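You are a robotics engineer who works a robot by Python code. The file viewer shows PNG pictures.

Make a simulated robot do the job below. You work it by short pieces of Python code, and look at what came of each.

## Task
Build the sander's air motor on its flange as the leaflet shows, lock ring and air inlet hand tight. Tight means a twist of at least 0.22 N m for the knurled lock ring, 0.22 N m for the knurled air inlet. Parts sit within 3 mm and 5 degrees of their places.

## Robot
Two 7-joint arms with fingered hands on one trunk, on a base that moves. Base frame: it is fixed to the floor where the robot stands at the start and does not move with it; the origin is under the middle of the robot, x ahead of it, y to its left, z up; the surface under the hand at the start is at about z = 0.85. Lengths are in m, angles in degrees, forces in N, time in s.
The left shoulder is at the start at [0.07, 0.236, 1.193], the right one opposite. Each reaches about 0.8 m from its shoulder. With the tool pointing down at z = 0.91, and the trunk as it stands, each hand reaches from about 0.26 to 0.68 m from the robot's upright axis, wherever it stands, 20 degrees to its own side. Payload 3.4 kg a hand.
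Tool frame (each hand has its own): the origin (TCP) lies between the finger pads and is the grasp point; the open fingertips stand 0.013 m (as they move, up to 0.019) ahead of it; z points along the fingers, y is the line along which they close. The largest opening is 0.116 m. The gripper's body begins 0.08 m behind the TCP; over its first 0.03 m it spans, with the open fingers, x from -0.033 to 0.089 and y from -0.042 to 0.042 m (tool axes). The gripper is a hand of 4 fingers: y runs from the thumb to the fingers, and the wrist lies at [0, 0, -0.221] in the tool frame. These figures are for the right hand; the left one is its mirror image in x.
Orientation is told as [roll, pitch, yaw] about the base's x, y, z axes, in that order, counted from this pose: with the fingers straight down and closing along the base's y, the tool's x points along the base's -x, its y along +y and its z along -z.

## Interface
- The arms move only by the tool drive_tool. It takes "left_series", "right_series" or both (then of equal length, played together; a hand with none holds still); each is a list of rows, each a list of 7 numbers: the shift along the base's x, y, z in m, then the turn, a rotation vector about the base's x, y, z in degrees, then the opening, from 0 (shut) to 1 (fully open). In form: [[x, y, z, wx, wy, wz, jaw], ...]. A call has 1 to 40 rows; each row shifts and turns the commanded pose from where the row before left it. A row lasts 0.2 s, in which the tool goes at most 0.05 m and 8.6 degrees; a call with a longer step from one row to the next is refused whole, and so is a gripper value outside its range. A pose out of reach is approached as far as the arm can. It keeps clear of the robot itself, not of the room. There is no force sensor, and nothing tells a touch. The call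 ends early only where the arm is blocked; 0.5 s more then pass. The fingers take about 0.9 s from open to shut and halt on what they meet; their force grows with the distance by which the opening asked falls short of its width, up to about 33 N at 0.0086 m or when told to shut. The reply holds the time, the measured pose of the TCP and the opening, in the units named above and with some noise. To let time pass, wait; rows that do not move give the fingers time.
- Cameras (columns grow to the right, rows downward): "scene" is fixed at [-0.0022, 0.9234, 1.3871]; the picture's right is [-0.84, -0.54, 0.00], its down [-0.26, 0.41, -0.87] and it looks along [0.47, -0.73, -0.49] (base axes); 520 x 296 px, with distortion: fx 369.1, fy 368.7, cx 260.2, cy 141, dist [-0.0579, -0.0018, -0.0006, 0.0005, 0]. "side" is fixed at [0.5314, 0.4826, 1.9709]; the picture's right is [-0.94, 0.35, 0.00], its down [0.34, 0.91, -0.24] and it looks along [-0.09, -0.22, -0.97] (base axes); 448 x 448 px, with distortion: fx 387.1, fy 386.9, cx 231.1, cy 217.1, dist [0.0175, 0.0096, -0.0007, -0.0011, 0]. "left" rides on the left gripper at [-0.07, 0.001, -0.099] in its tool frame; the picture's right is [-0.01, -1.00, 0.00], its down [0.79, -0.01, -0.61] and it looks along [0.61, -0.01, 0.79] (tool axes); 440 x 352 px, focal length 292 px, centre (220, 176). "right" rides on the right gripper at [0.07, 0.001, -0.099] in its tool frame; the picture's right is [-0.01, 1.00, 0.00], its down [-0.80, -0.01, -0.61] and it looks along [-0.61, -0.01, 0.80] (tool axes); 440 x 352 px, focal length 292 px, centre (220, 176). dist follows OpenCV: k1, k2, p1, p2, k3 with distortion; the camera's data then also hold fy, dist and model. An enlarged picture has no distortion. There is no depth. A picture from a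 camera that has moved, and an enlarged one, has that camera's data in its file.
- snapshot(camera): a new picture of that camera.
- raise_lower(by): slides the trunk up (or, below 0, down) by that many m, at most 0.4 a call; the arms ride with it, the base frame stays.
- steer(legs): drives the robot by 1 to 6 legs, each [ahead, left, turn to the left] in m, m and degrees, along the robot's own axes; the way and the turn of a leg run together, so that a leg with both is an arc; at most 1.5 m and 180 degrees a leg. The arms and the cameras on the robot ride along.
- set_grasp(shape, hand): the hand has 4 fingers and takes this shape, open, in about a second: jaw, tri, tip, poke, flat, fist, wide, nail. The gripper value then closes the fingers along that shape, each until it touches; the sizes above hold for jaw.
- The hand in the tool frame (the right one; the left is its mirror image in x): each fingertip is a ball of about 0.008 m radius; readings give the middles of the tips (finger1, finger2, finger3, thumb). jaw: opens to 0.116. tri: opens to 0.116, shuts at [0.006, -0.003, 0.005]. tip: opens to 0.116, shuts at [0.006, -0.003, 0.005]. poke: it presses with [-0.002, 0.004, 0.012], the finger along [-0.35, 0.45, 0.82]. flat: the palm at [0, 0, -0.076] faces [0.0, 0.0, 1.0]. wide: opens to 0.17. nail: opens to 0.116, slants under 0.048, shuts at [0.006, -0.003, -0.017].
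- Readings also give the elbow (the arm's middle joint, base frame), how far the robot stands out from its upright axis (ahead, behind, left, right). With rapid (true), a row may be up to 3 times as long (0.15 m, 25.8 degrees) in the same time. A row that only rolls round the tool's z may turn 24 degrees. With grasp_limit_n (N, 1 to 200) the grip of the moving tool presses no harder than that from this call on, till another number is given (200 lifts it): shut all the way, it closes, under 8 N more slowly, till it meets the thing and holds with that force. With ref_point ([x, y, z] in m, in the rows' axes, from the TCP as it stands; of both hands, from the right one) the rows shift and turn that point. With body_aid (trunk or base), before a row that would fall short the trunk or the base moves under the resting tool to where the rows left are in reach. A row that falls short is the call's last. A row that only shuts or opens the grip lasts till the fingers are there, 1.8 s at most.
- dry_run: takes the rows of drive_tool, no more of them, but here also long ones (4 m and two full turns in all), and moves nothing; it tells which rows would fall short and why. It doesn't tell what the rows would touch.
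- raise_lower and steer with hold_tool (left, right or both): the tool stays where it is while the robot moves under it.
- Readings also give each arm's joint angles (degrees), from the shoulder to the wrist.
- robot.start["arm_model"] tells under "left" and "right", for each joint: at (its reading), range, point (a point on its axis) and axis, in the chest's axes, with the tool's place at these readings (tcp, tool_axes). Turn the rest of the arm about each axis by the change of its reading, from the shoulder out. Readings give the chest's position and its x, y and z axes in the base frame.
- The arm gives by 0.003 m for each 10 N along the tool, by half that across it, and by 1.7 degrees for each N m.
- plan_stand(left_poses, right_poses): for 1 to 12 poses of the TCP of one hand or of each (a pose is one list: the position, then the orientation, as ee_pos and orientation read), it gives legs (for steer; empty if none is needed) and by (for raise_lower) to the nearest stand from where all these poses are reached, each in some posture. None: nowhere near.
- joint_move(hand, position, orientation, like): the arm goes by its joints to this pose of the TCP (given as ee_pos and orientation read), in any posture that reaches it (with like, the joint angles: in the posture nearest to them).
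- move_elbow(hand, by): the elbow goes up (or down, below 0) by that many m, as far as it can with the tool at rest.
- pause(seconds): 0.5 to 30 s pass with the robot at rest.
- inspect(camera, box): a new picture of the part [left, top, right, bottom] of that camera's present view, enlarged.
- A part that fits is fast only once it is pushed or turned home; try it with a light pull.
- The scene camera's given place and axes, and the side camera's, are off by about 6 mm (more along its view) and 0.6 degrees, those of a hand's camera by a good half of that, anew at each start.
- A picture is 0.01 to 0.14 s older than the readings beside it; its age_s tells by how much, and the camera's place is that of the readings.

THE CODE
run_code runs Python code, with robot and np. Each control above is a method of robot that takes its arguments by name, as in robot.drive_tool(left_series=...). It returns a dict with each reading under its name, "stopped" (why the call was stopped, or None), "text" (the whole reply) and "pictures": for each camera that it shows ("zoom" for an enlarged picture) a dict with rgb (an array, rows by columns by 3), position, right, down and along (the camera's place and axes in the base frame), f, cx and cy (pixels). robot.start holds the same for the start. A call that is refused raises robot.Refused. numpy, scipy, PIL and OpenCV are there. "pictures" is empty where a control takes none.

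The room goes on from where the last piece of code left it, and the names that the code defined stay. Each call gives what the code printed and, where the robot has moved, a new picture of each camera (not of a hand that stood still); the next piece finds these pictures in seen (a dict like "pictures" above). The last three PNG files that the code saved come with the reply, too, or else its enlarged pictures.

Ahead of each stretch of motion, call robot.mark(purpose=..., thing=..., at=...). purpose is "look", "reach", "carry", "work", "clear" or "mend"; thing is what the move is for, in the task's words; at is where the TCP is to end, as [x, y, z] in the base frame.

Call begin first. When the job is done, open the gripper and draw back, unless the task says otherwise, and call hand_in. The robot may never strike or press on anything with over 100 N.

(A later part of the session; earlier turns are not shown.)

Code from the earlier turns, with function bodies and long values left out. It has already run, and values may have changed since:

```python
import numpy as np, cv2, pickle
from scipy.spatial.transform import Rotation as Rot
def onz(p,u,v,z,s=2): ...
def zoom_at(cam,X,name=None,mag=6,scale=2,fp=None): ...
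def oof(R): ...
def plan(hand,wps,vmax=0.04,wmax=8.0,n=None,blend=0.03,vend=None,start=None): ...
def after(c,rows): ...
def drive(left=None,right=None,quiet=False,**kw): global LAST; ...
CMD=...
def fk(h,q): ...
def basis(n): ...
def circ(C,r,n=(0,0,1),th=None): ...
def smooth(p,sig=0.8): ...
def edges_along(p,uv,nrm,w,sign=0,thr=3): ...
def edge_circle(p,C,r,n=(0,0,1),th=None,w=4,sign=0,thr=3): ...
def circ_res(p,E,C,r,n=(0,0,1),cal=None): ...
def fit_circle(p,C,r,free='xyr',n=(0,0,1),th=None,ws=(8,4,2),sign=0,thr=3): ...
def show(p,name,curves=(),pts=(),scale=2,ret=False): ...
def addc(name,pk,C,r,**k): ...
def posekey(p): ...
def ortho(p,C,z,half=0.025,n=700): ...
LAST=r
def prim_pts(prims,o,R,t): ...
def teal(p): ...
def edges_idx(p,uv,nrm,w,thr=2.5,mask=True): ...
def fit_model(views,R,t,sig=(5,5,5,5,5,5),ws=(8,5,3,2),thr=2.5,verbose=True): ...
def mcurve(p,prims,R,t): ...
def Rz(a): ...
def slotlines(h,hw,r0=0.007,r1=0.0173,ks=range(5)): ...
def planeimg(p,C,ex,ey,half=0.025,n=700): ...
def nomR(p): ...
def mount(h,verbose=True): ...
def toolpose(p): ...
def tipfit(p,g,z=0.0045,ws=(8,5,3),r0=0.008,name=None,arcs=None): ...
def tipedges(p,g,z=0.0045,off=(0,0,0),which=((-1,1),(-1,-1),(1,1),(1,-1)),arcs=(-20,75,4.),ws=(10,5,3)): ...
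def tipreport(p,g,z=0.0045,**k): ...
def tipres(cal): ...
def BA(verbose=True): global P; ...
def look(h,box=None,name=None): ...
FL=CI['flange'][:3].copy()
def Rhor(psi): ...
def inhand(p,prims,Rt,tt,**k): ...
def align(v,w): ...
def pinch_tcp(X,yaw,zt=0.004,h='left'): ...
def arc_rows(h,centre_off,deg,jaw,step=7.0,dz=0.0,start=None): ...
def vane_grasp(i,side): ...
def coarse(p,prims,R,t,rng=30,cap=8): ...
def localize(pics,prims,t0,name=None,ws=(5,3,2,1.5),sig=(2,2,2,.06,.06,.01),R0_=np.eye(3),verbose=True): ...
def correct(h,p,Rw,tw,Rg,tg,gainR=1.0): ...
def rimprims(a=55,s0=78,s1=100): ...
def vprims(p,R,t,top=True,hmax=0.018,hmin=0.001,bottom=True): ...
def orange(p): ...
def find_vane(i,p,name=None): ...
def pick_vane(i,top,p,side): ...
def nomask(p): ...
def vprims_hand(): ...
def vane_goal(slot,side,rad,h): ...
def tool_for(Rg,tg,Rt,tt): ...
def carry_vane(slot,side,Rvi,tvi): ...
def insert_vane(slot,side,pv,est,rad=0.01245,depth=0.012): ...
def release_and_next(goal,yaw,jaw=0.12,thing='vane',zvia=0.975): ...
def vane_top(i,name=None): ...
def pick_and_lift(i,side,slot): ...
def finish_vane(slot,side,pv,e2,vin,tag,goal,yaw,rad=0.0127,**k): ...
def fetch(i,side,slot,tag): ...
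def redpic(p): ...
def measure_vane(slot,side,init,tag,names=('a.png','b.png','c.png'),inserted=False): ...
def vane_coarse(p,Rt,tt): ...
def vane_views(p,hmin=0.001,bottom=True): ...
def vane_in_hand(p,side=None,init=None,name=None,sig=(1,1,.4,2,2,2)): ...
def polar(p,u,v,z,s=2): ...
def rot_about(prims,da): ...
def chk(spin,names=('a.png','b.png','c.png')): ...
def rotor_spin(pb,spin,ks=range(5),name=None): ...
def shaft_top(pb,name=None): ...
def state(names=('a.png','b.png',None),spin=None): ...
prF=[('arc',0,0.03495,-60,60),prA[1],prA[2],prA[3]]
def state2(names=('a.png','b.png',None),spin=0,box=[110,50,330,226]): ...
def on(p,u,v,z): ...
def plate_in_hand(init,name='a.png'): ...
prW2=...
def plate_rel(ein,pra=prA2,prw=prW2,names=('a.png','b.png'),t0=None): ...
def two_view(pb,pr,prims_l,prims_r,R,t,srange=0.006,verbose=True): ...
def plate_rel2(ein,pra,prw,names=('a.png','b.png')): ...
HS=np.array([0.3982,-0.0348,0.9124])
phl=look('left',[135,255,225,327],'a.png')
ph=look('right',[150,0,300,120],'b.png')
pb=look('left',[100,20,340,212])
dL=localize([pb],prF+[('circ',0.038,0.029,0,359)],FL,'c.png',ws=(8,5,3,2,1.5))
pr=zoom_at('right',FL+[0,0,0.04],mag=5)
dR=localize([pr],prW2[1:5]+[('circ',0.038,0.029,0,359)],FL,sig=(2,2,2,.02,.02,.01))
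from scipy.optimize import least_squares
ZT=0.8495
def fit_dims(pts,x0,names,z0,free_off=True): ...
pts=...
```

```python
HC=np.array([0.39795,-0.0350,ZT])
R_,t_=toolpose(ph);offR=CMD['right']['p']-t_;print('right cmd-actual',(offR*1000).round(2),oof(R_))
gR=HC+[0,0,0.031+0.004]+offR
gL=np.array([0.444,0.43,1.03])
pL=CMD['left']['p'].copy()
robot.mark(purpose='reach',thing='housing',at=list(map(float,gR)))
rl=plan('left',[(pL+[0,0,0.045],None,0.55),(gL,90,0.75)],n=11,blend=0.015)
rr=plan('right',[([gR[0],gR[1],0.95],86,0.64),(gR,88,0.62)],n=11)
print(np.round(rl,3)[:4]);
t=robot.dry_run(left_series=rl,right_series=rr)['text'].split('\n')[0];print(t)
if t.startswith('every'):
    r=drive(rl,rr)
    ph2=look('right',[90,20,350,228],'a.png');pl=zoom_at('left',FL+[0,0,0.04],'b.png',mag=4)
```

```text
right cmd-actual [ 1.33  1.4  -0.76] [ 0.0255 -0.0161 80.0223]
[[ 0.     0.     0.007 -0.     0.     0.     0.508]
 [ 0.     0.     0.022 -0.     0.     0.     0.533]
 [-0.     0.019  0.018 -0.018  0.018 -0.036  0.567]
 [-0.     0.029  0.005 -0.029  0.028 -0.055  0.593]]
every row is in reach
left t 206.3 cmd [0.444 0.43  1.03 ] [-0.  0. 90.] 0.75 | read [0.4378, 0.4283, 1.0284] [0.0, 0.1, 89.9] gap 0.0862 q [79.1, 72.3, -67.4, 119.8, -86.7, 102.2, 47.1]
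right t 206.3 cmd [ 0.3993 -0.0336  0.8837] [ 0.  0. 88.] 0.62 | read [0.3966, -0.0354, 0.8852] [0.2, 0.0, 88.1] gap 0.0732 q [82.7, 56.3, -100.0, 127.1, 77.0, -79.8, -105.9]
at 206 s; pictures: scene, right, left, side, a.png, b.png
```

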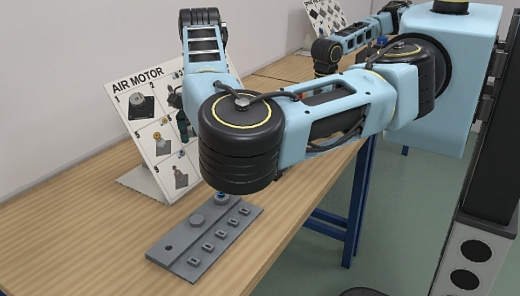

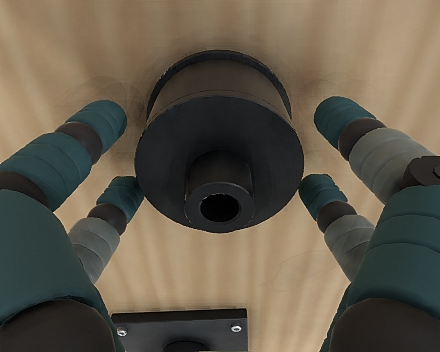

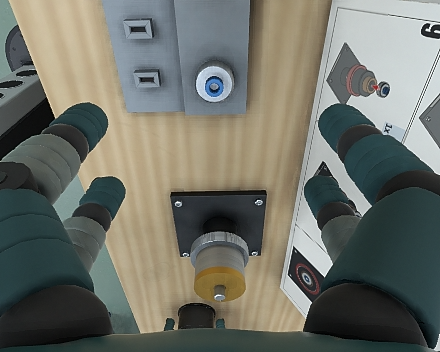

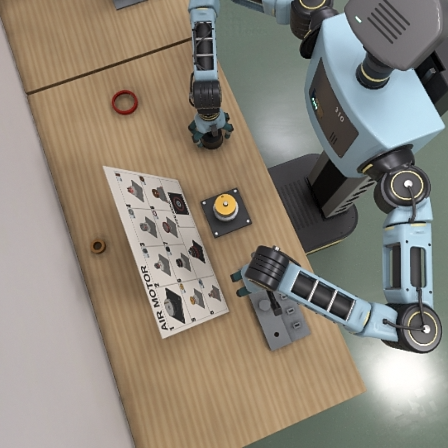

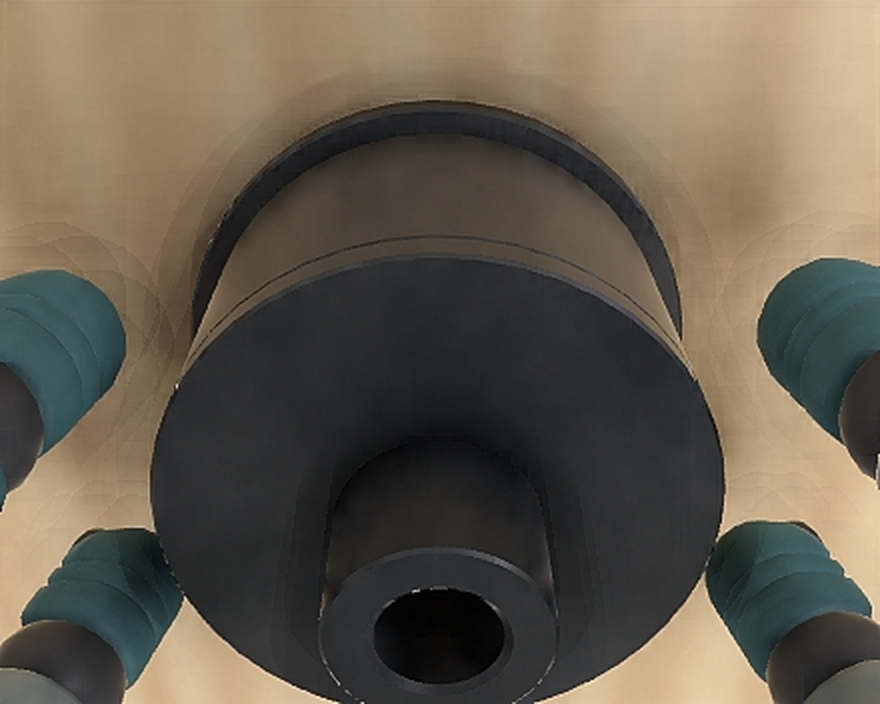

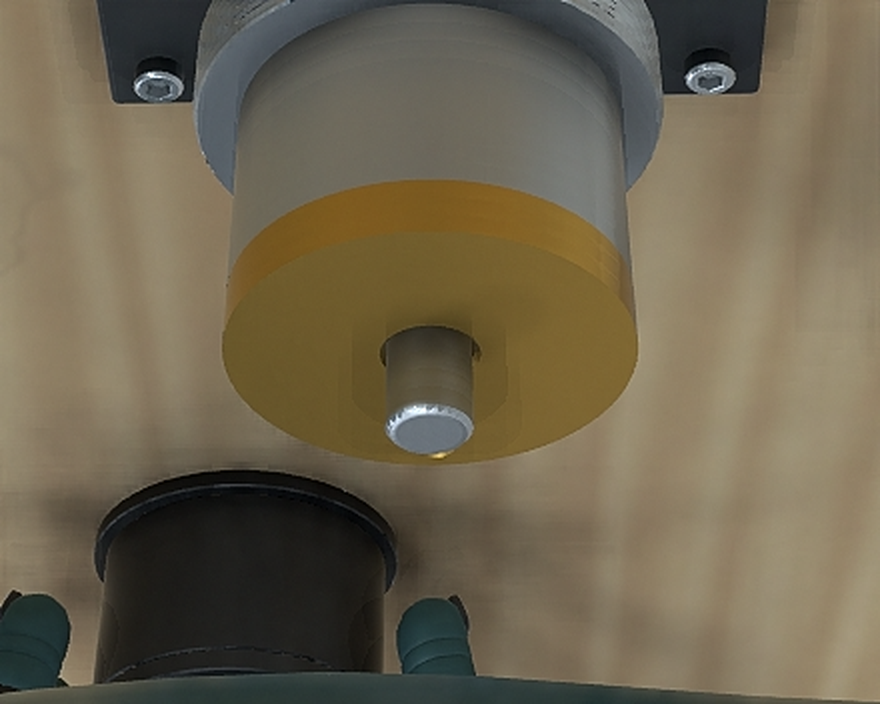

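```python
ph2=look('right',[100,30,340,238]);ph2.pop('dpose',None)
prH=[('circ',0.0425,0.0325,0,359),('arc',0,0.0355,-45,45),('arc',0.0035,0.0325,-45,45),('arc',0.0388,0.0325,-40,40),('circ',0.0619,0.0074,0,359),('arc',0.0615,0.012,-110,110)]
R_,t_=toolpose(ph2)
t1=coarse(ph2,prH[:3],np.eye(3),HC)
Rh,th=fit_model([(ph2,prH[:3])],np.eye(3),t1,sig=(3,3,3,.2,.2,.01),ws=(8,5,3,2))
print('in tool',(R_.T@(th-t_)*1000).round(2),LAST['right_fingertips'])
show(ph2,'a.png',[mcurve(ph2,prH,Rh,th)])
```

```text
t [397.07 -35.38 849.74] axis tilt(x,y) [0.18 0.46] spin -0.0 n 210 / 235 rms 0.31 sd [0.05 0.04 0.05] [0.05 0.09 0.01]
in tool [ 0.64 -0.57 35.11] [[0.0199, 0.0431, 0.005], [-0.0185, 0.0443, 0.0056], [-0.0193, -0.0444, 0.0054], [0.0189, -0.045, 0.0051]]
at 206 s; pictures: a.png
```

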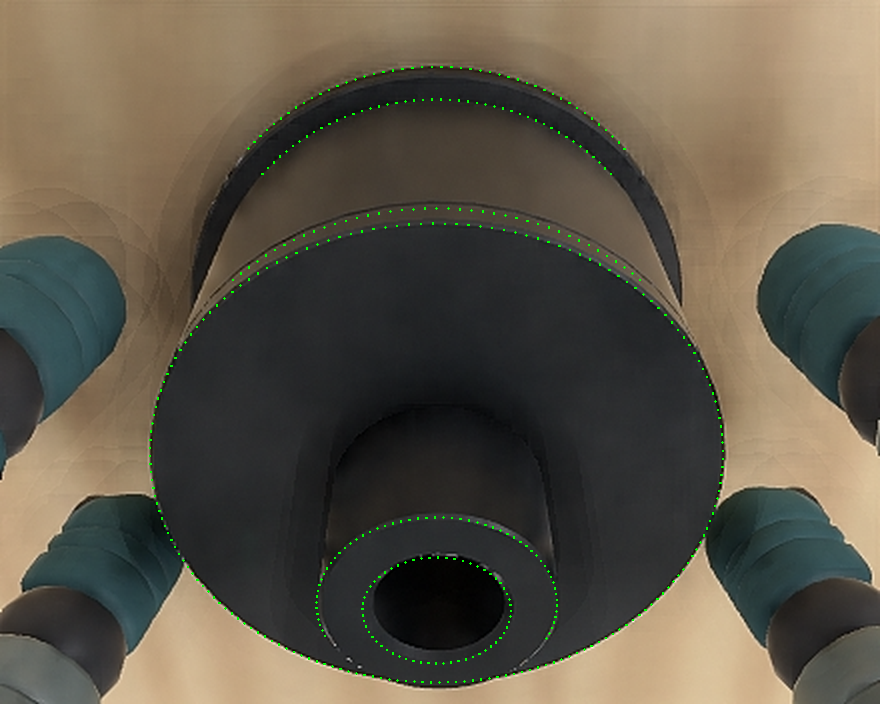

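```python
pts2=[(ph2,437,66,'RL',None),(ph2,437,77,'RL','TL'),(ph2,191,300,'RL','TL'),(ph2,682,300,'RL','TL'),(ph2,437,99,'RB','TL'),(ph2,437,202,'RB','HG'),(ph2,437,220,'RB','HB'),(ph2,150,450,'RB','HB'),(ph2,725,445,'RB','HB'),(ph2,250,638,'RB','HB'),(ph2,630,636,'RB','HB'),
(ph2,437,405,'RN','HB'),(ph2,437,513,'RN','HN'),(ph2,319,605,'RN','HN'),(ph2,559,605,'RN','HN'),(ph2,440,688,'RN','HN'),(ph2,439,553,'RI','HN'),(ph2,440,660,'RI','HN'),(ph2,513,605,'RI','HN')]
D,C=fit_dims(pts+pts2,[35.5,3,33,45,12,63,7.5,38,398,-35],['RL','TL','RB','HB','RN','HN','RI','HG'],ZT)
d=R_@np.array([0.0003,-0.0002,0])
r=drive(right=[[d[0],d[1],0,0,0,0,0.53],[0,0,0,0,0,0,0]],grasp_limit_n=18)
robot.mark(purpose='carry',thing='housing',at=[FL[0]+0.001,FL[1],0.945])
r=drive(right=[[0,0,0.003,0,0,0,0],[0,0,0.008,0,0,0,0],[0,0,0.009,0,0,0,0]])
print(LAST['right_fingertips'])
ph3=look('right',[100,30,340,238],'a.png')
```

```text
{'RL': np.float64(35.68), 'TL': np.float64(3.97), 'RB': np.float64(32.7), 'HB': np.float64(43.06), 'RN': np.float64(11.98), 'HN': np.float64(61.46), 'RI': np.float64(7.41), 'HG': np.float64(37.69)} [[398.67 -37.15]
 [397.97 -34.93]
 [397.06 -34.92]] rms 0.31
right t 207.6 cmd [ 0.3995 -0.0339  0.8837] [ 0.  0. 88.] 0 | read [0.3966, -0.0354, 0.885] [0.3, 0.0, 88.1] gap 0.0492 q [82.7, 56.3, -100.0, 127.0, 77.0, -79.8, -105.9]
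right t 208.9 cmd [ 0.3995 -0.0339  0.9037] [ 0.  0. 88.] 0 | read [0.3977, -0.0347, 0.9048] [0.2, 0.0, 88.1] gap 0.0493 q [84.5, 57.0, -98.0, 128.2, 79.8, -82.0, -106.0]
[[0.0193, 0.0337, 0.0043], [-0.0183, 0.0323, 0.0044], [-0.0196, -0.0326, 0.0038], [0.0191, -0.0321, 0.004]]
at 209 s; pictures: scene, right, side, a.png
```

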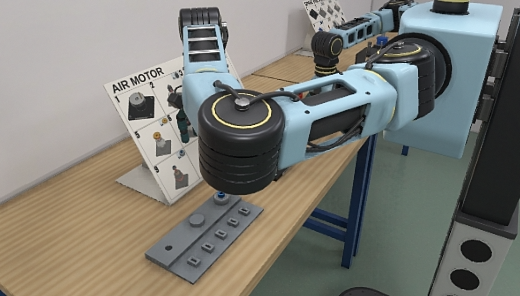

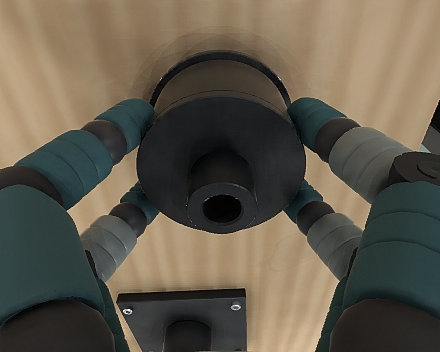

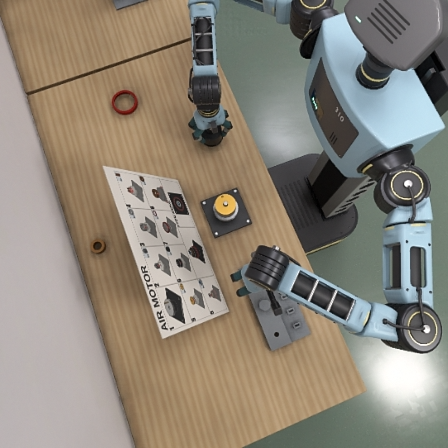

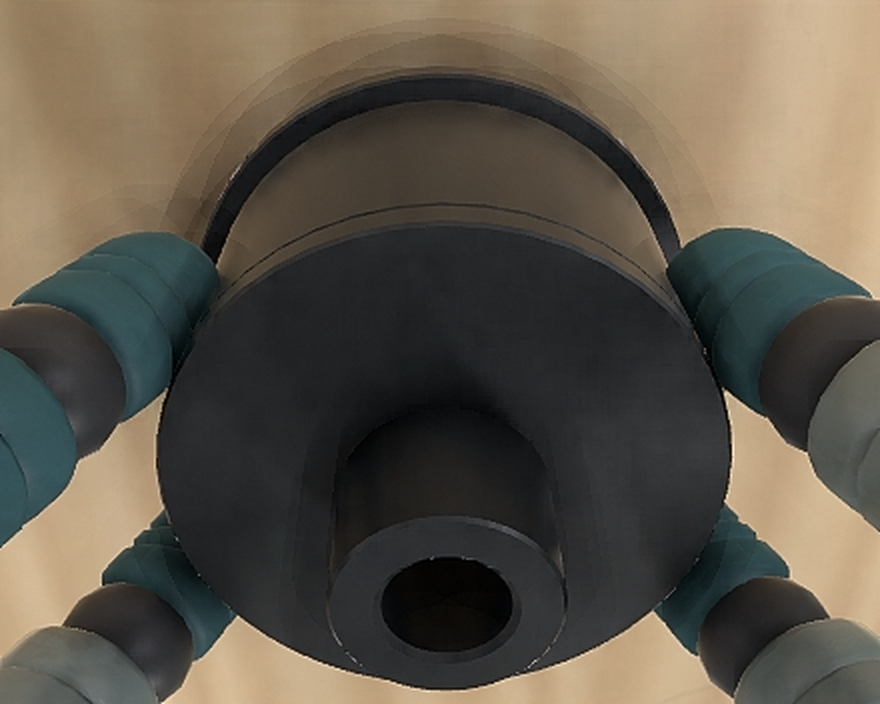

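```python
prH=[('arc',0.0426,0.0326,-150,150),('arc',0,0.0356,-40,40),('arc',0.0039,0.0326,-40,40),('arc',0.0378,0.0326,-40,40),('circ',0.0616,0.0074,0,359)]
def held(h,prims,init,box,name='a.png',sig=(2,2,2,2,2,.01),ws=(8,5,3,2)):
    p=look(h,box);p.pop('dpose',None);R_,t_=toolpose(p)
    Re,te=fit_model([(p,prims)],R_@init[0],t_+R_@init[1],sig=sig,ws=ws)
    o=(R_.T@Re,R_.T@(te-t_));print('in tool',(o[1]*1000).round(2),'axis in tool',np.degrees(o[0][:2,2]).round(2))
    if name: show(p,name,[mcurve(p,prims,Re,te)])
    return o,p
R_,t_=toolpose(ph3)
hin,_=held('right',prH,(R_.T,np.array([0.0003,0.0002,0.035])),[100,30,340,238])
H=FL+[0,0,0.042+0.035]+np.array([0.0015,0.0003,-0.001])
p0=CMD['right']['p'].copy();v1=p0+0.4*(H-p0);v1[2]=1.0
rows=plan('right',[(v1,89,0),([H[0],H[1]-0.004,1.014],90,0),(H,90,0)],vmax=0.032,blend=0.012)
for k in range(1,len(rows)+1): print(after(CMD['right'],rows[:k])['p'].round(3),end=' ')
t=robot.dry_run(right_series=rows)['text'].split('\n')[0];print(len(rows),t)
```

```text
t [395.24 -34.99 869.02] axis tilt(x,y) [-0.22  0.9 ] spin 0.0 n 232 / 253 rms 0.26 sd [0.06 0.03 0.06] [0.04 0.08 0.01]
in tool [ 0.66  0.02 35.17] axis in tool [-0.83  0.4 ]
[ 0.4   -0.029  0.909] [ 0.403 -0.013  0.925] [0.407 0.008 0.946] [0.411 0.03  0.968] [0.415 0.051 0.989] [0.42  0.077 1.002] [0.425 0.107 1.004] [0.431 0.136 1.007] [0.436 0.166 1.01 ] [0.442 0.195 1.013] [0.443 0.205 0.993] [0.443 0.206 0.986] 12 every row is in reach
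at 209 s; pictures: scene, side, a.png
```

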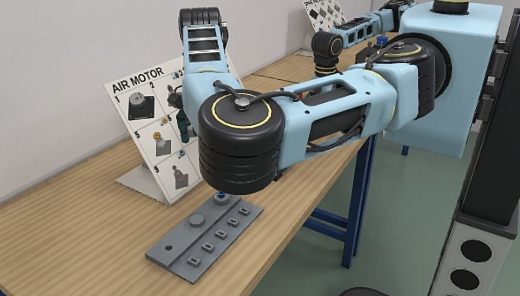

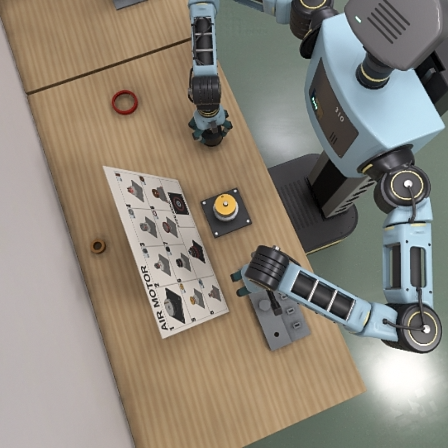

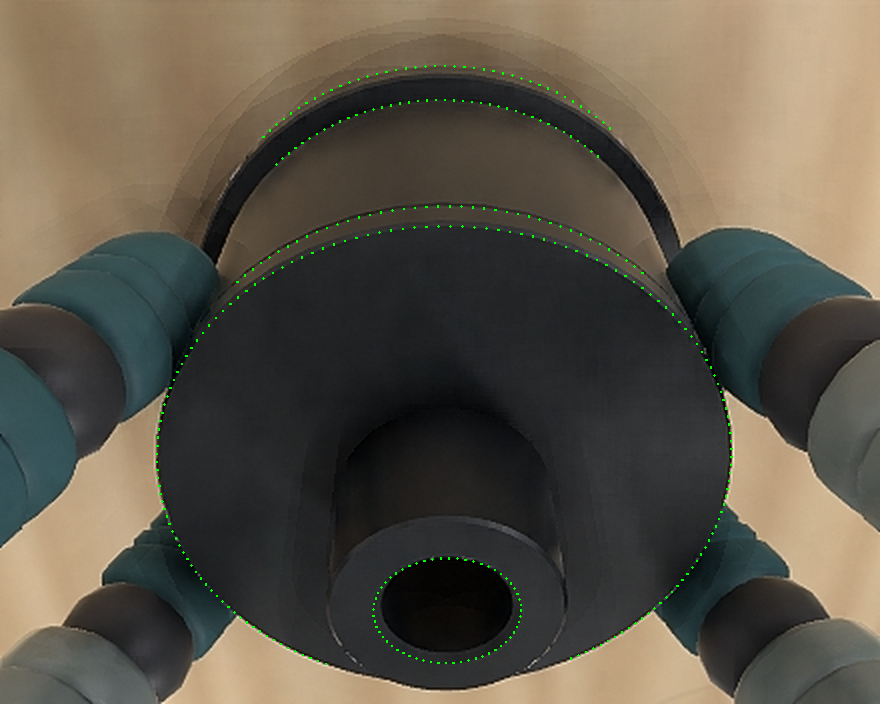

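```python
rows=rows[:10];c=after(CMD['right'],rows)
rows+=[[float(a) for a in np.r_[dd,0,0,0,0]] for dd in ([H[0]-c['p'][0],H[1]-c['p'][1],-0.008],[0,0,-0.012],[0,0,H[2]-c['p'][2]+0.020])]
c=after(CMD['right'],rows);print(c['p'],oof(c['R']))
r=drive(right=rows)
pb=look('right',[100,0,340,192],'a.png');pl=zoom_at('left',FL+[0,0,0.03],'b.png',mag=4)
```

```text
[0.4428 0.2057 0.986 ] [ 0.      0.     89.9549]
right t 212.3 cmd [0.4428 0.2057 0.986 ] [ 0.    0.   89.95] 0.0 | read [0.4408, 0.2055, 0.9863] [0.1, 0.1, 90.0] gap 0.0489 q [93.7, 5.6, -91.1, 90.0, 93.6, -89.2, -95.7]
at 212 s; pictures: scene, right, side, a.png, b.png
```

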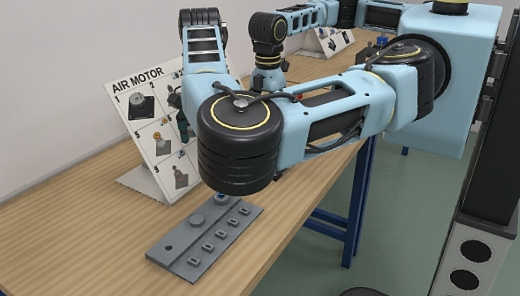

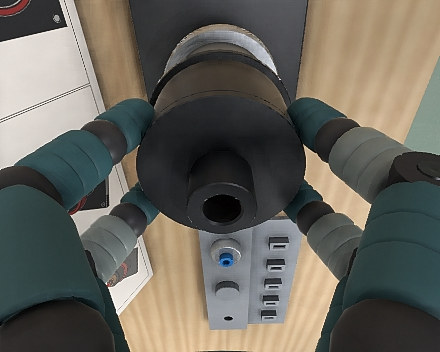

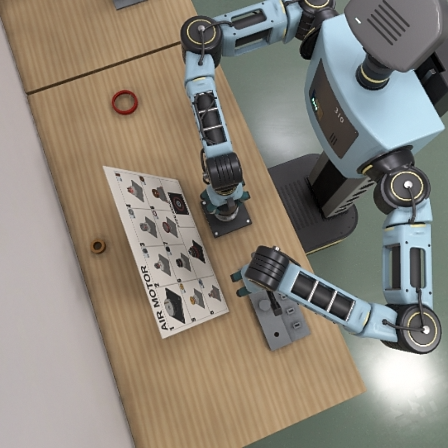

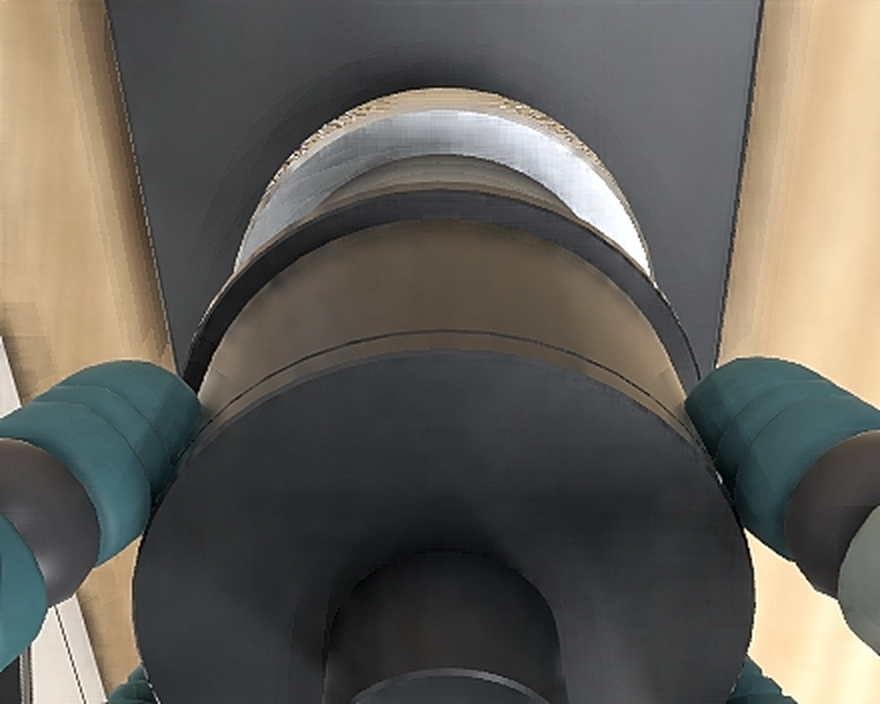

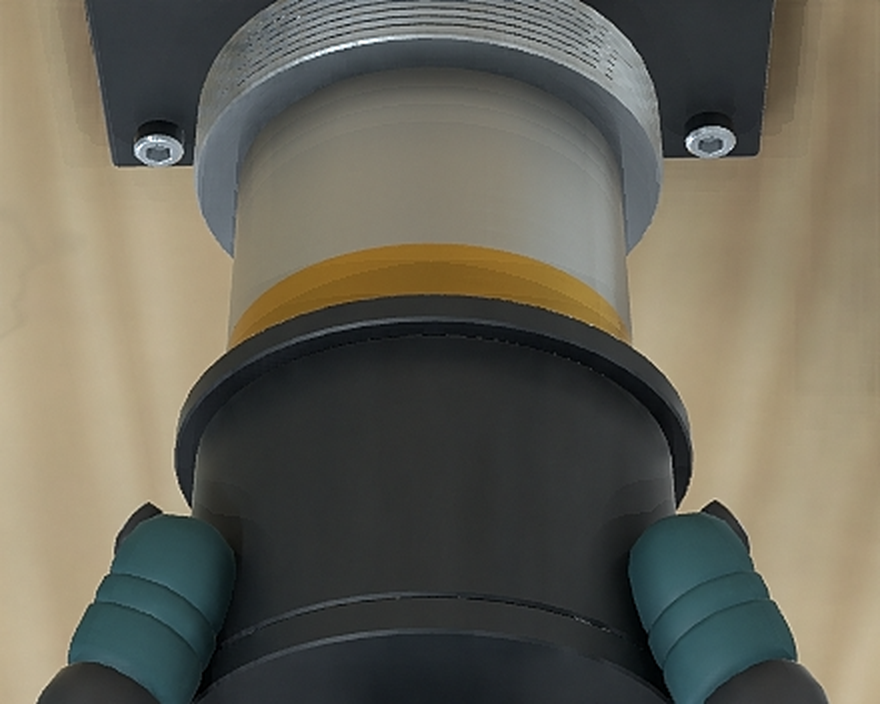

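```python
prSL=[('arc',0,0.03495,-70,70),('arc',-0.0005,0.03545,80,100),('arc',-0.0005,0.03545,-100,-80),('arc',0.03,0.029,-50,50),('sil',0.029,0.012,0.028,1),('sil',0.029,0.012,0.028,-1),('arc',0,0.029,-40,40)]
prHL=[('arc',0,0.0356,-75,75),('arc',0.0034,0.0356,-100,100),('arc',0.0039,0.0326,-50,50),('arc',0.0378,0.0326,-45,45),('arc',0.0426,0.0326,-45,45)]
prHR=[('arc',0.0426,0.0326,-150,150),('arc',0.0034,0.0356,-50,50),('arc',0.0039,0.0326,-40,40),('arc',0.0378,0.0326,-40,40),('circ',0.0616,0.0074,0,359)]
hin,ph4=held('right',prHR,hin,[100,30,340,238],None)
pb=look('right',[150,10,290,122])
prFR=[('arc',0,0.03495,-70,70),('arc',-0.01366,0.03545,-40,40),('arc',0,0.029,-35,35)]
localize([pb],prFR,FL,'a.png',ws=(8,5,3,2,1.5))
localize([pl],prSL,FL,None,sig=(2,2,2,.02,.02,.01))
R_,t_=toolpose(pb);R,t=R_@hin[0],t_+R_@hin[1]
print('axis by right',np.degrees(R[:2,2]).round(2),'cmd-act',((CMD['right']['p']-t_)*1000).round(2))
tt,sh,Rr,tr=two_view(pb,pl,prHR,prHL,R,t)
Rf,tf=fit_model([(pl,prHL)],R,tt,sig=(1,1,1,2,2,.01),ws=(4,2,1.5))
show(pl,'b.png',[mcurve(pl,prSL,np.eye(3),FL),mcurve(pl,prHL,Rf,tf)])
```

```text
t [440.17 202.95 950.3 ] axis tilt(x,y) [-0.37  0.14] spin 1.85 n 210 / 226 rms 0.27 sd [0.06 0.04 0.06] [0.05 0.08 0.01]
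in tool [ 0.61 -0.05 35.18] axis in tool [-0.17  0.35]
t [439.54 202.62 910.11] axis tilt(x,y) [-0.    0.01] spin 0.0 n 130 / 139 rms 0.29 sd [0.03 0.05 0.3 ] [0.05 0.06 0.01]
  dpose [ 1.77  2.71 -0.13] [ 0.01  0.   -0.  ]
t [439.74 203.6  911.2 ] axis tilt(x,y) [-0. -0.] spin -0.0 n 170 / 197 rms 0.33 sd [0.03 0.27 0.21] [0.02 0.02 0.01]
  dpose [ 1.57  1.77 -1.22] [-0.  0.  0.]
axis by right [-0.37  0.13] cmd-act [ 0.93 -0.62  0.63]
left [ 0.63  0.33 40.19] right [ 0.4  -1.52 41.41] shifts [-2.02 -1.22] -> [ 0.62 -0.47 42.04] [ 0.39 -0.48 42.04] rot right [ 0.31 -0.28  1.85]
t [441.74 203.59 951.26] axis tilt(x,y) [-0.45 -0.11] spin 1.85 n 180 / 204 rms 0.3 sd [0.04 0.25 0.22] [0.13 0.07 0.01]
at 212 s; pictures: a.png, b.png
```

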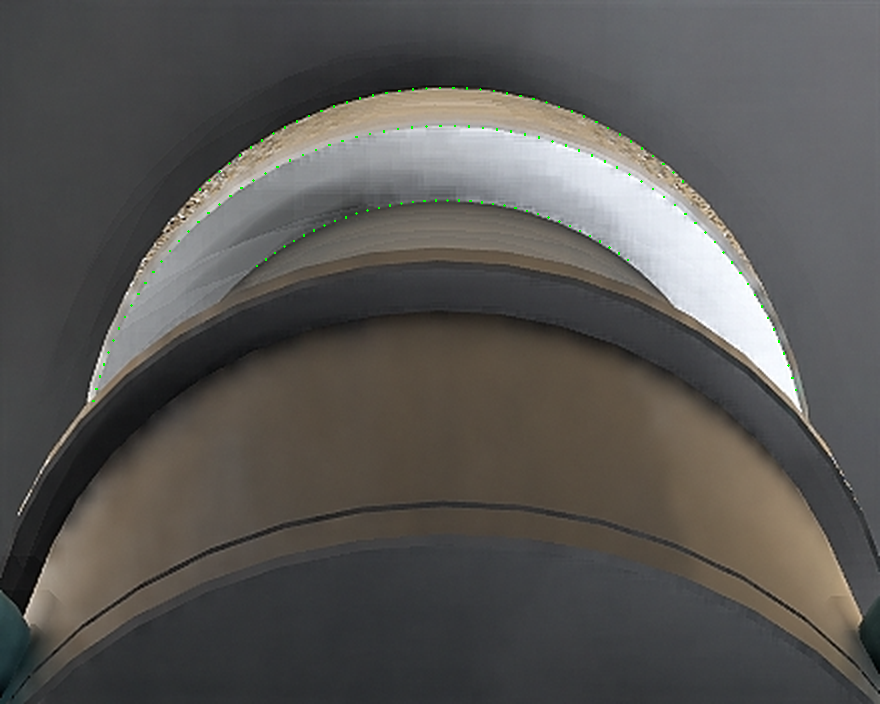

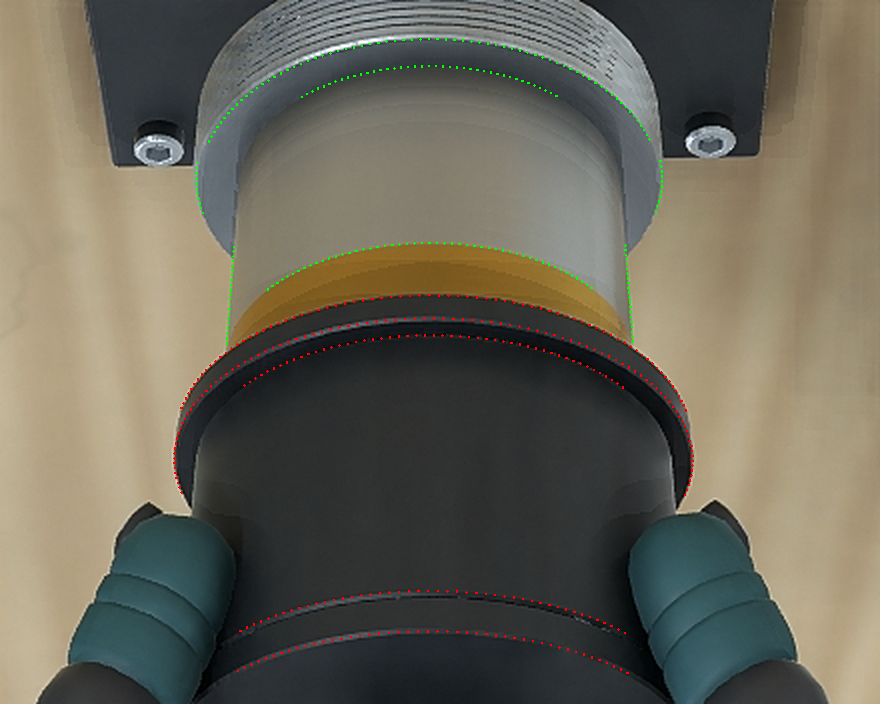

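```python
Q=Rot.from_rotvec(np.radians([0,0.35,0])).as_matrix()
pn=CMD['right']['p']+[-0.00025,0.0004,-0.0015];Rn=Q@CMD['right']['R']
rows=plan('right',[(pn,Rn,0)],n=2);c=after(CMD['right'],rows)
rows+=plan('right',[(pn+[0,0,-0.0125],Rn,0)],start=c,vmax=0.004)
r=drive(right=rows)
hin2,ph4=held('right',prHR,hin,[100,30,340,238],None)
def house_rel(hin,prs,prf,names=('a.png','b.png')):
    pb=look('right',[150,10,290,122]);pl=zoom_at('left',FL+[0,0,0.02],mag=4)
    localize([pb],prf,FL,names[0],ws=(8,5,3,2,1.5),verbose=False);localize([pl],prs,FL,None,sig=(2,2,2,.02,.02,.01),verbose=False)
    R_,t_=toolpose(pb);R,t=R_@hin[0],t_+R_@hin[1]
    print('axis by right',np.degrees(R[:2,2]).round(2),'cmd-act',((CMD['right']['p']-t_)*1000).round(2))
    tt,sh,Rr,tr=two_view(pb,pl,prHR,prHL,R,t)
    show(pl,names[1],[mcurve(pl,prs,np.eye(3),FL),mcurve(pl,prHL,Rr,tr)]);return tt
tt=house_rel(hin2,prSL[:3]+[('sil',0.029,0.012,0.018,1),('sil',0.029,0.012,0.018,-1),prSL[6]],prFR[:2])
```

```text
right t 214.5 cmd [0.4426 0.2061 0.972 ] [ 0.35  0.   89.95] 0.0 | read [0.4415, 0.2058, 0.9728] [0.2, 0.0, 90.0] gap 0.0489 q [92.4, 5.4, -92.0, 89.9, 92.4, -88.2, -95.6]
t [438.96 204.18 938.33] axis tilt(x,y) [-0.22  0.19] spin 1.85 n 216 / 227 rms 0.28 sd [0.06 0.04 0.06] [0.05 0.08 0.01]
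in tool [ 0.58 -0.06 35.2 ] axis in tool [-0.17  0.38]
axis by right [-0.23  0.18] cmd-act [ 1.27 -0.56 -0.49]
left [-0.06  0.67 27.28] right [-0.14 -1.67 28.14] shifts [-2.01 -1.79] -> [-0.07 -0.17 29.11] [-0.15 -0.17 29.11] rot right [ 0.07 -0.34  1.85]
at 215 s; pictures: scene, right, side, a.png, b.png
```

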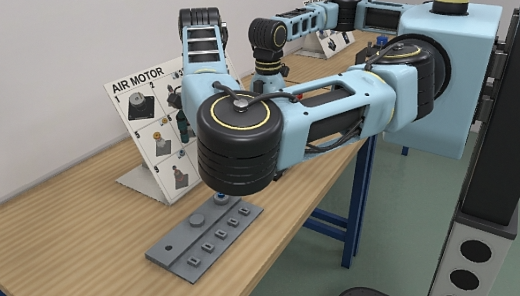

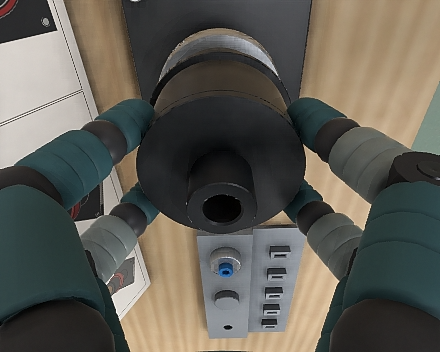

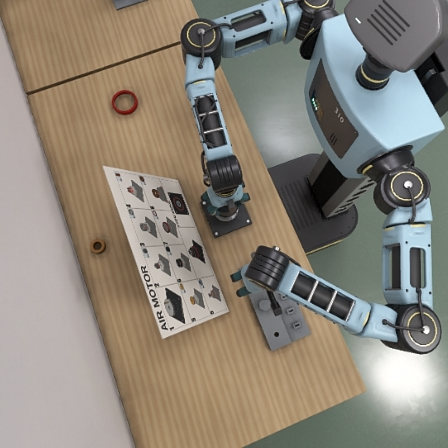

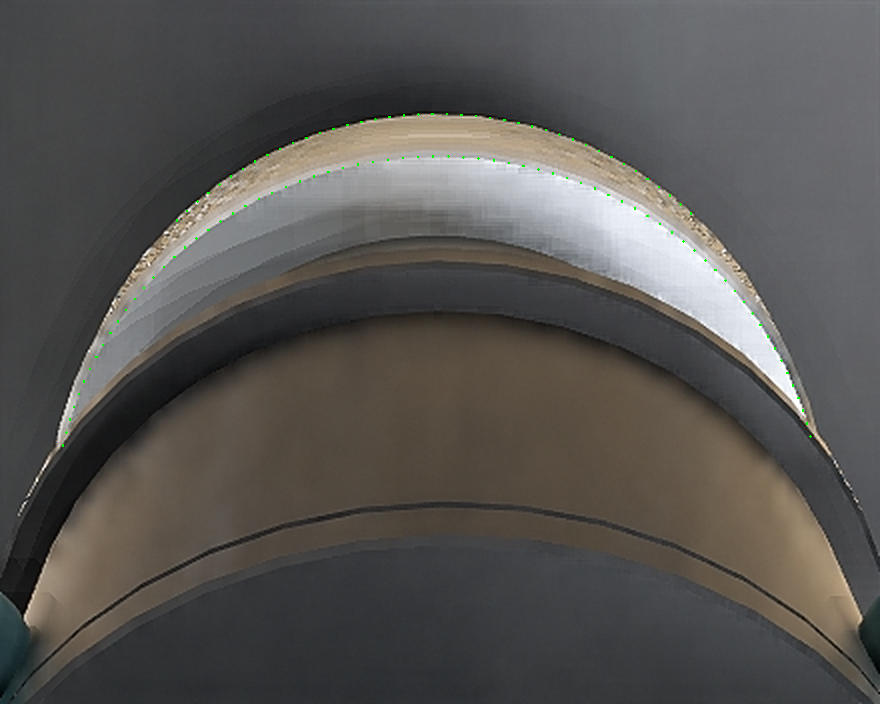

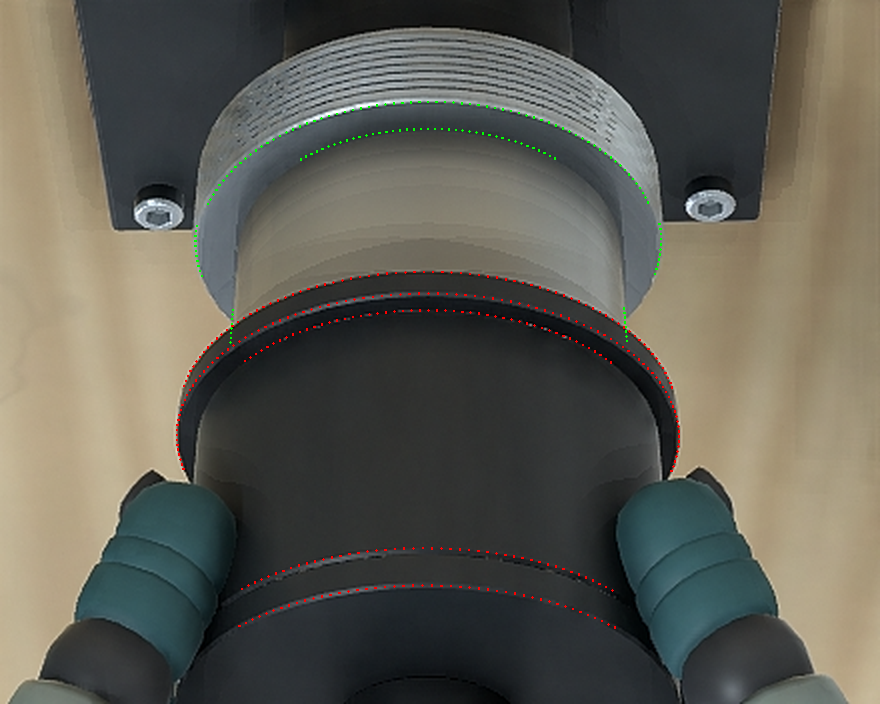

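```python
pn=CMD['right']['p']+[0.0001,0,-0.0293]
r=drive(right=plan('right',[(pn,None,0)],vmax=0.006))
hin3,ph4=held('right',prHR,hin2,[100,30,340,238],'a.png')
pl=zoom_at('left',FL+[0,0,0.015],mag=4);localize([pl],[('arc',-0.01366,0.03545,-75,75),('sil',0.03545,-0.012,-0.002,1),('sil',0.03545,-0.012,-0.002,-1)],FL,None,sig=(2,2,2,.02,.02,.01))
t1=coarse(pl,prHL,np.eye(3),FL);Rr,tr=fit_model([(pl,prHL)],np.eye(3),t1,sig=(2,2,2,.5,.5,.01),ws=(6,4,2,1.5));print((tr-FL)*1000)
show(pl,'b.png',[mcurve(pl,prHL,np.eye(3),FL)])
```

```text
right t 216.6 cmd [0.4427 0.2061 0.9427] [ 0.35  0.   89.95] 0.0 | read [0.4407, 0.2068, 0.9445] [0.2, 0.0, 90.0] gap 0.0491 q [89.6, 5.2, -94.2, 89.5, 89.7, -85.7, -95.7]
t [439.8  204.79 908.88] axis tilt(x,y) [-0.08 -0.03] spin 1.88 n 221 / 235 rms 0.24 sd [0.05 0.04 0.06] [0.05 0.07 0.01]
in tool [ 0.55 -0.06 34.95] axis in tool [-0.03  0.16]
t [439.6  204.5  911.76] axis tilt(x,y) [ 0. -0.] spin -0.0 n 76 / 76 rms 0.14 sd [0.05 0.67 0.62] [0.02 0.02 0.01]
  dpose [ 1.7   0.85 -1.77] [-0. -0.  0.]
t [441.34 203.76 908.95] axis tilt(x,y) [ 0.19 -0.55] spin 0.0 n 192 / 213 rms 0.28 sd [0.05 0.45 0.47] [0.19 0.11 0.01]
[ 0.0332 -1.5966 -1.0378]
at 217 s; pictures: scene, right, side, a.png, b.png
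```

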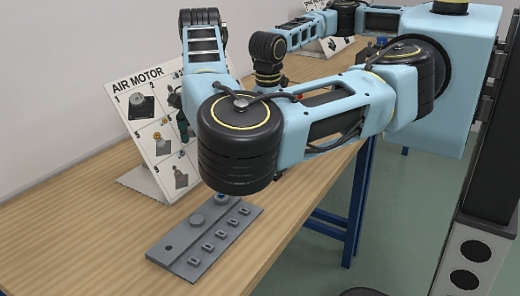

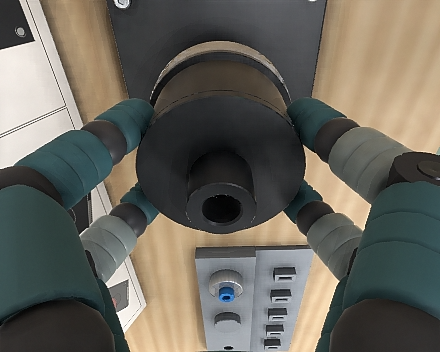

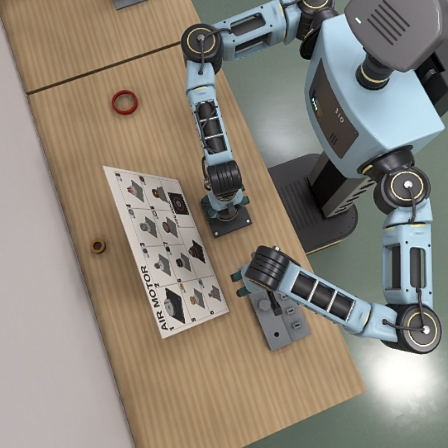

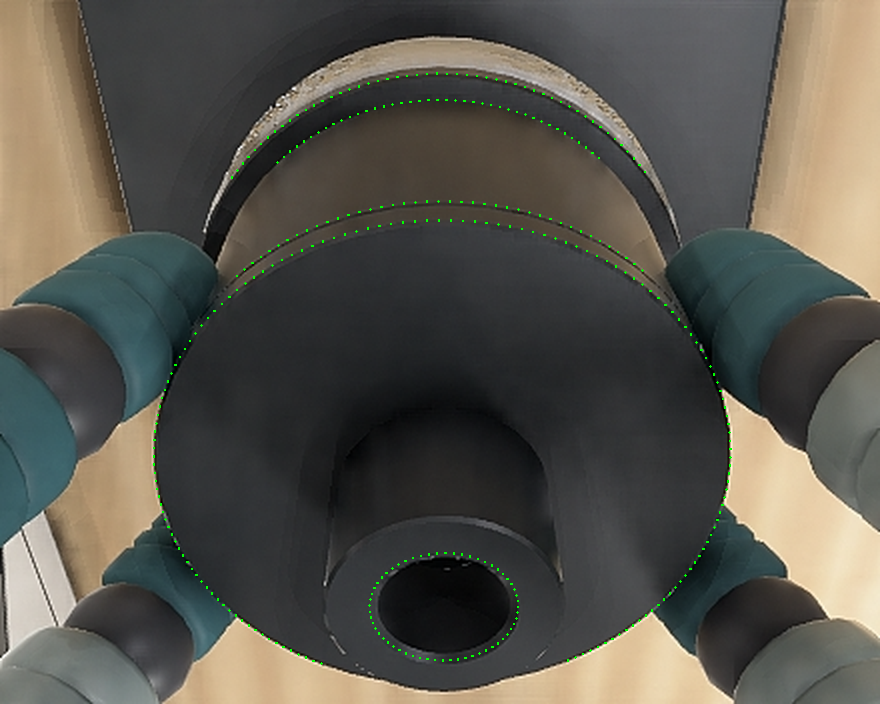

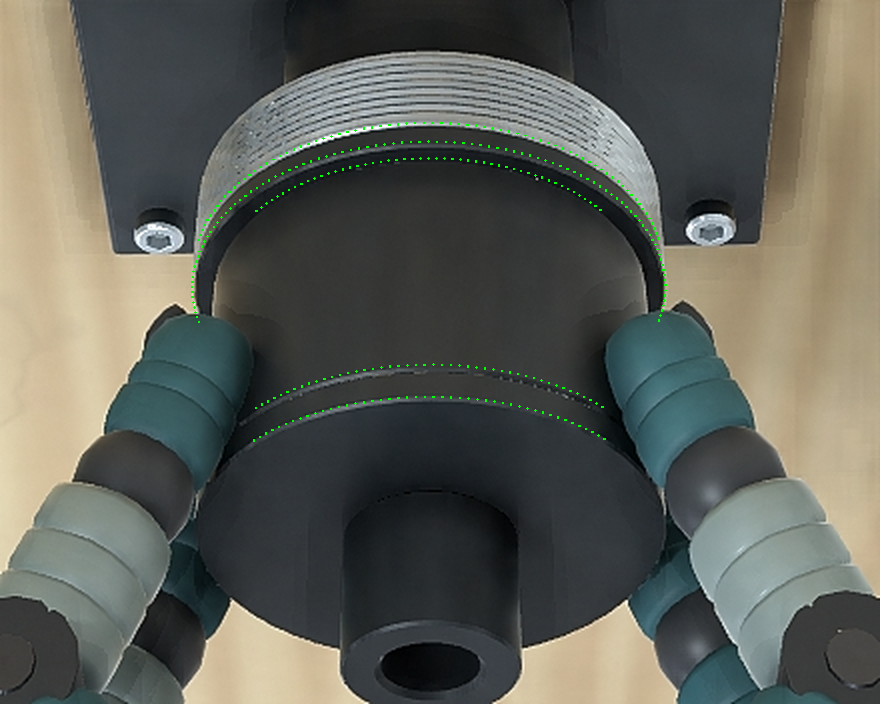

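```python
print({k:v for k,v in LAST.items() if 'allow' in k})
RG=np.array([0.614,-0.248,0.865])
robot.mark(purpose='clear',thing='housing',at=list(map(float,CMD['right']['p']+[0,0,0.045])))
r=drive(right=[[0,0,0,0,0,0,0.6]],quiet=True)
goal=RG+[0.0015,0,0.04]
robot.mark(purpose='reach',thing='lock ring',at=list(map(float,RG+[0.0015,0,-0.002])))
p0=CMD['right']['p'].copy()
rows=plan('right',[(p0+[0,0,0.05],None,0.64),([0.47,0.03,0.99],100,0.72),([goal[0]-0.01,goal[1]+0.02,0.94],118,0.8),(goal,120,0.8)],vmax=0.042,blend=0.025)
t=robot.dry_run(right_series=rows)['text'].split('\n')[0];print(len(rows),t)
for k in range(1,len(rows)+1): print(after(CMD['right'],rows[:k])['p'].round(3),end=' ')
if t.startswith('every'):
    r=drive(right=rows)
    pg=look('right',[90,0,350,208],'a.png');pl=zoom_at('left',FL+[0,0,0.02],'b.png',mag=4)
```

```text
{"right joints allow a turn about the tool's z of": [270.0, -70.0]}
16 right hand would fall short: row 13, 14, 15 (row 13: joint 7 at its end (1 is at the shoulder); short by 0.032 m and 2.0 degrees; another posture of the arm reaches the last pose; with body_aid the robot looks for a place from which the rows are in reach)
[0.443 0.206 0.953] [0.443 0.203 0.982] [0.449 0.168 0.992] [0.455 0.129 0.992] [0.461 0.09  0.991] [0.467 0.051 0.99 ] [0.479 0.014 0.987] [ 0.497 -0.021  0.98 ] [ 0.515 -0.055  0.973] [ 0.533 -0.09   0.967] [ 0.551 -0.124  0.96 ] [ 0.569 -0.159  0.953] [ 0.587 -0.193  0.947] [ 0.605 -0.226  0.936] [ 0.613 -0.243  0.913] [ 0.615 -0.248  0.905]
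at 218 s; pictures: scene, right, side
```

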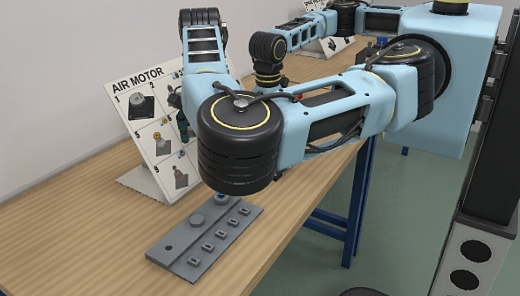

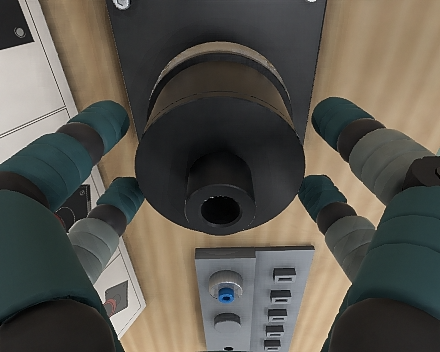

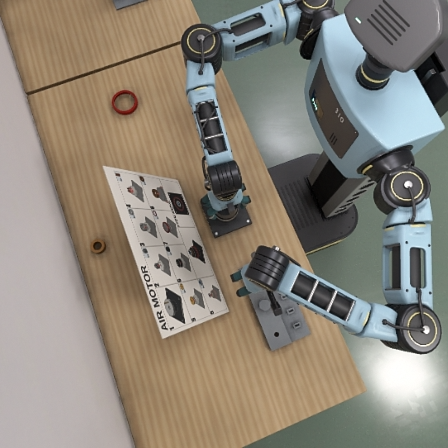

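```python
rows=plan('right',[(p0+[0,0,0.05],None,0.64),([0.47,0.03,0.99],90,0.72),([goal[0]-0.01,goal[1]+0.02,0.94],90,0.8),(goal,90,0.8)],vmax=0.042,blend=0.025)
t=robot.dry_run(right_series=rows)['text'].split('\n')[0];print(len(rows),t)
if t.startswith('every'):
    r=drive(right=rows)
    pg=look('right',[90,0,350,208],'a.png');pl=zoom_at('left',FL+[0,0,0.02],'b.png',mag=4)
```

```text
16 every row is in reach
right t 222.1 cmd [ 0.6155 -0.248   0.905 ] [ 0.  0. 90.] 0.8 | read [0.6134, -0.2482, 0.906] [0.1, 0.0, 90.0] gap 0.0922 q [85.1, 47.4, -94.1, 58.7, 91.1, -81.7, -168.6]
at 222 s; pictures: scene, right, side, a.png, b.png
```

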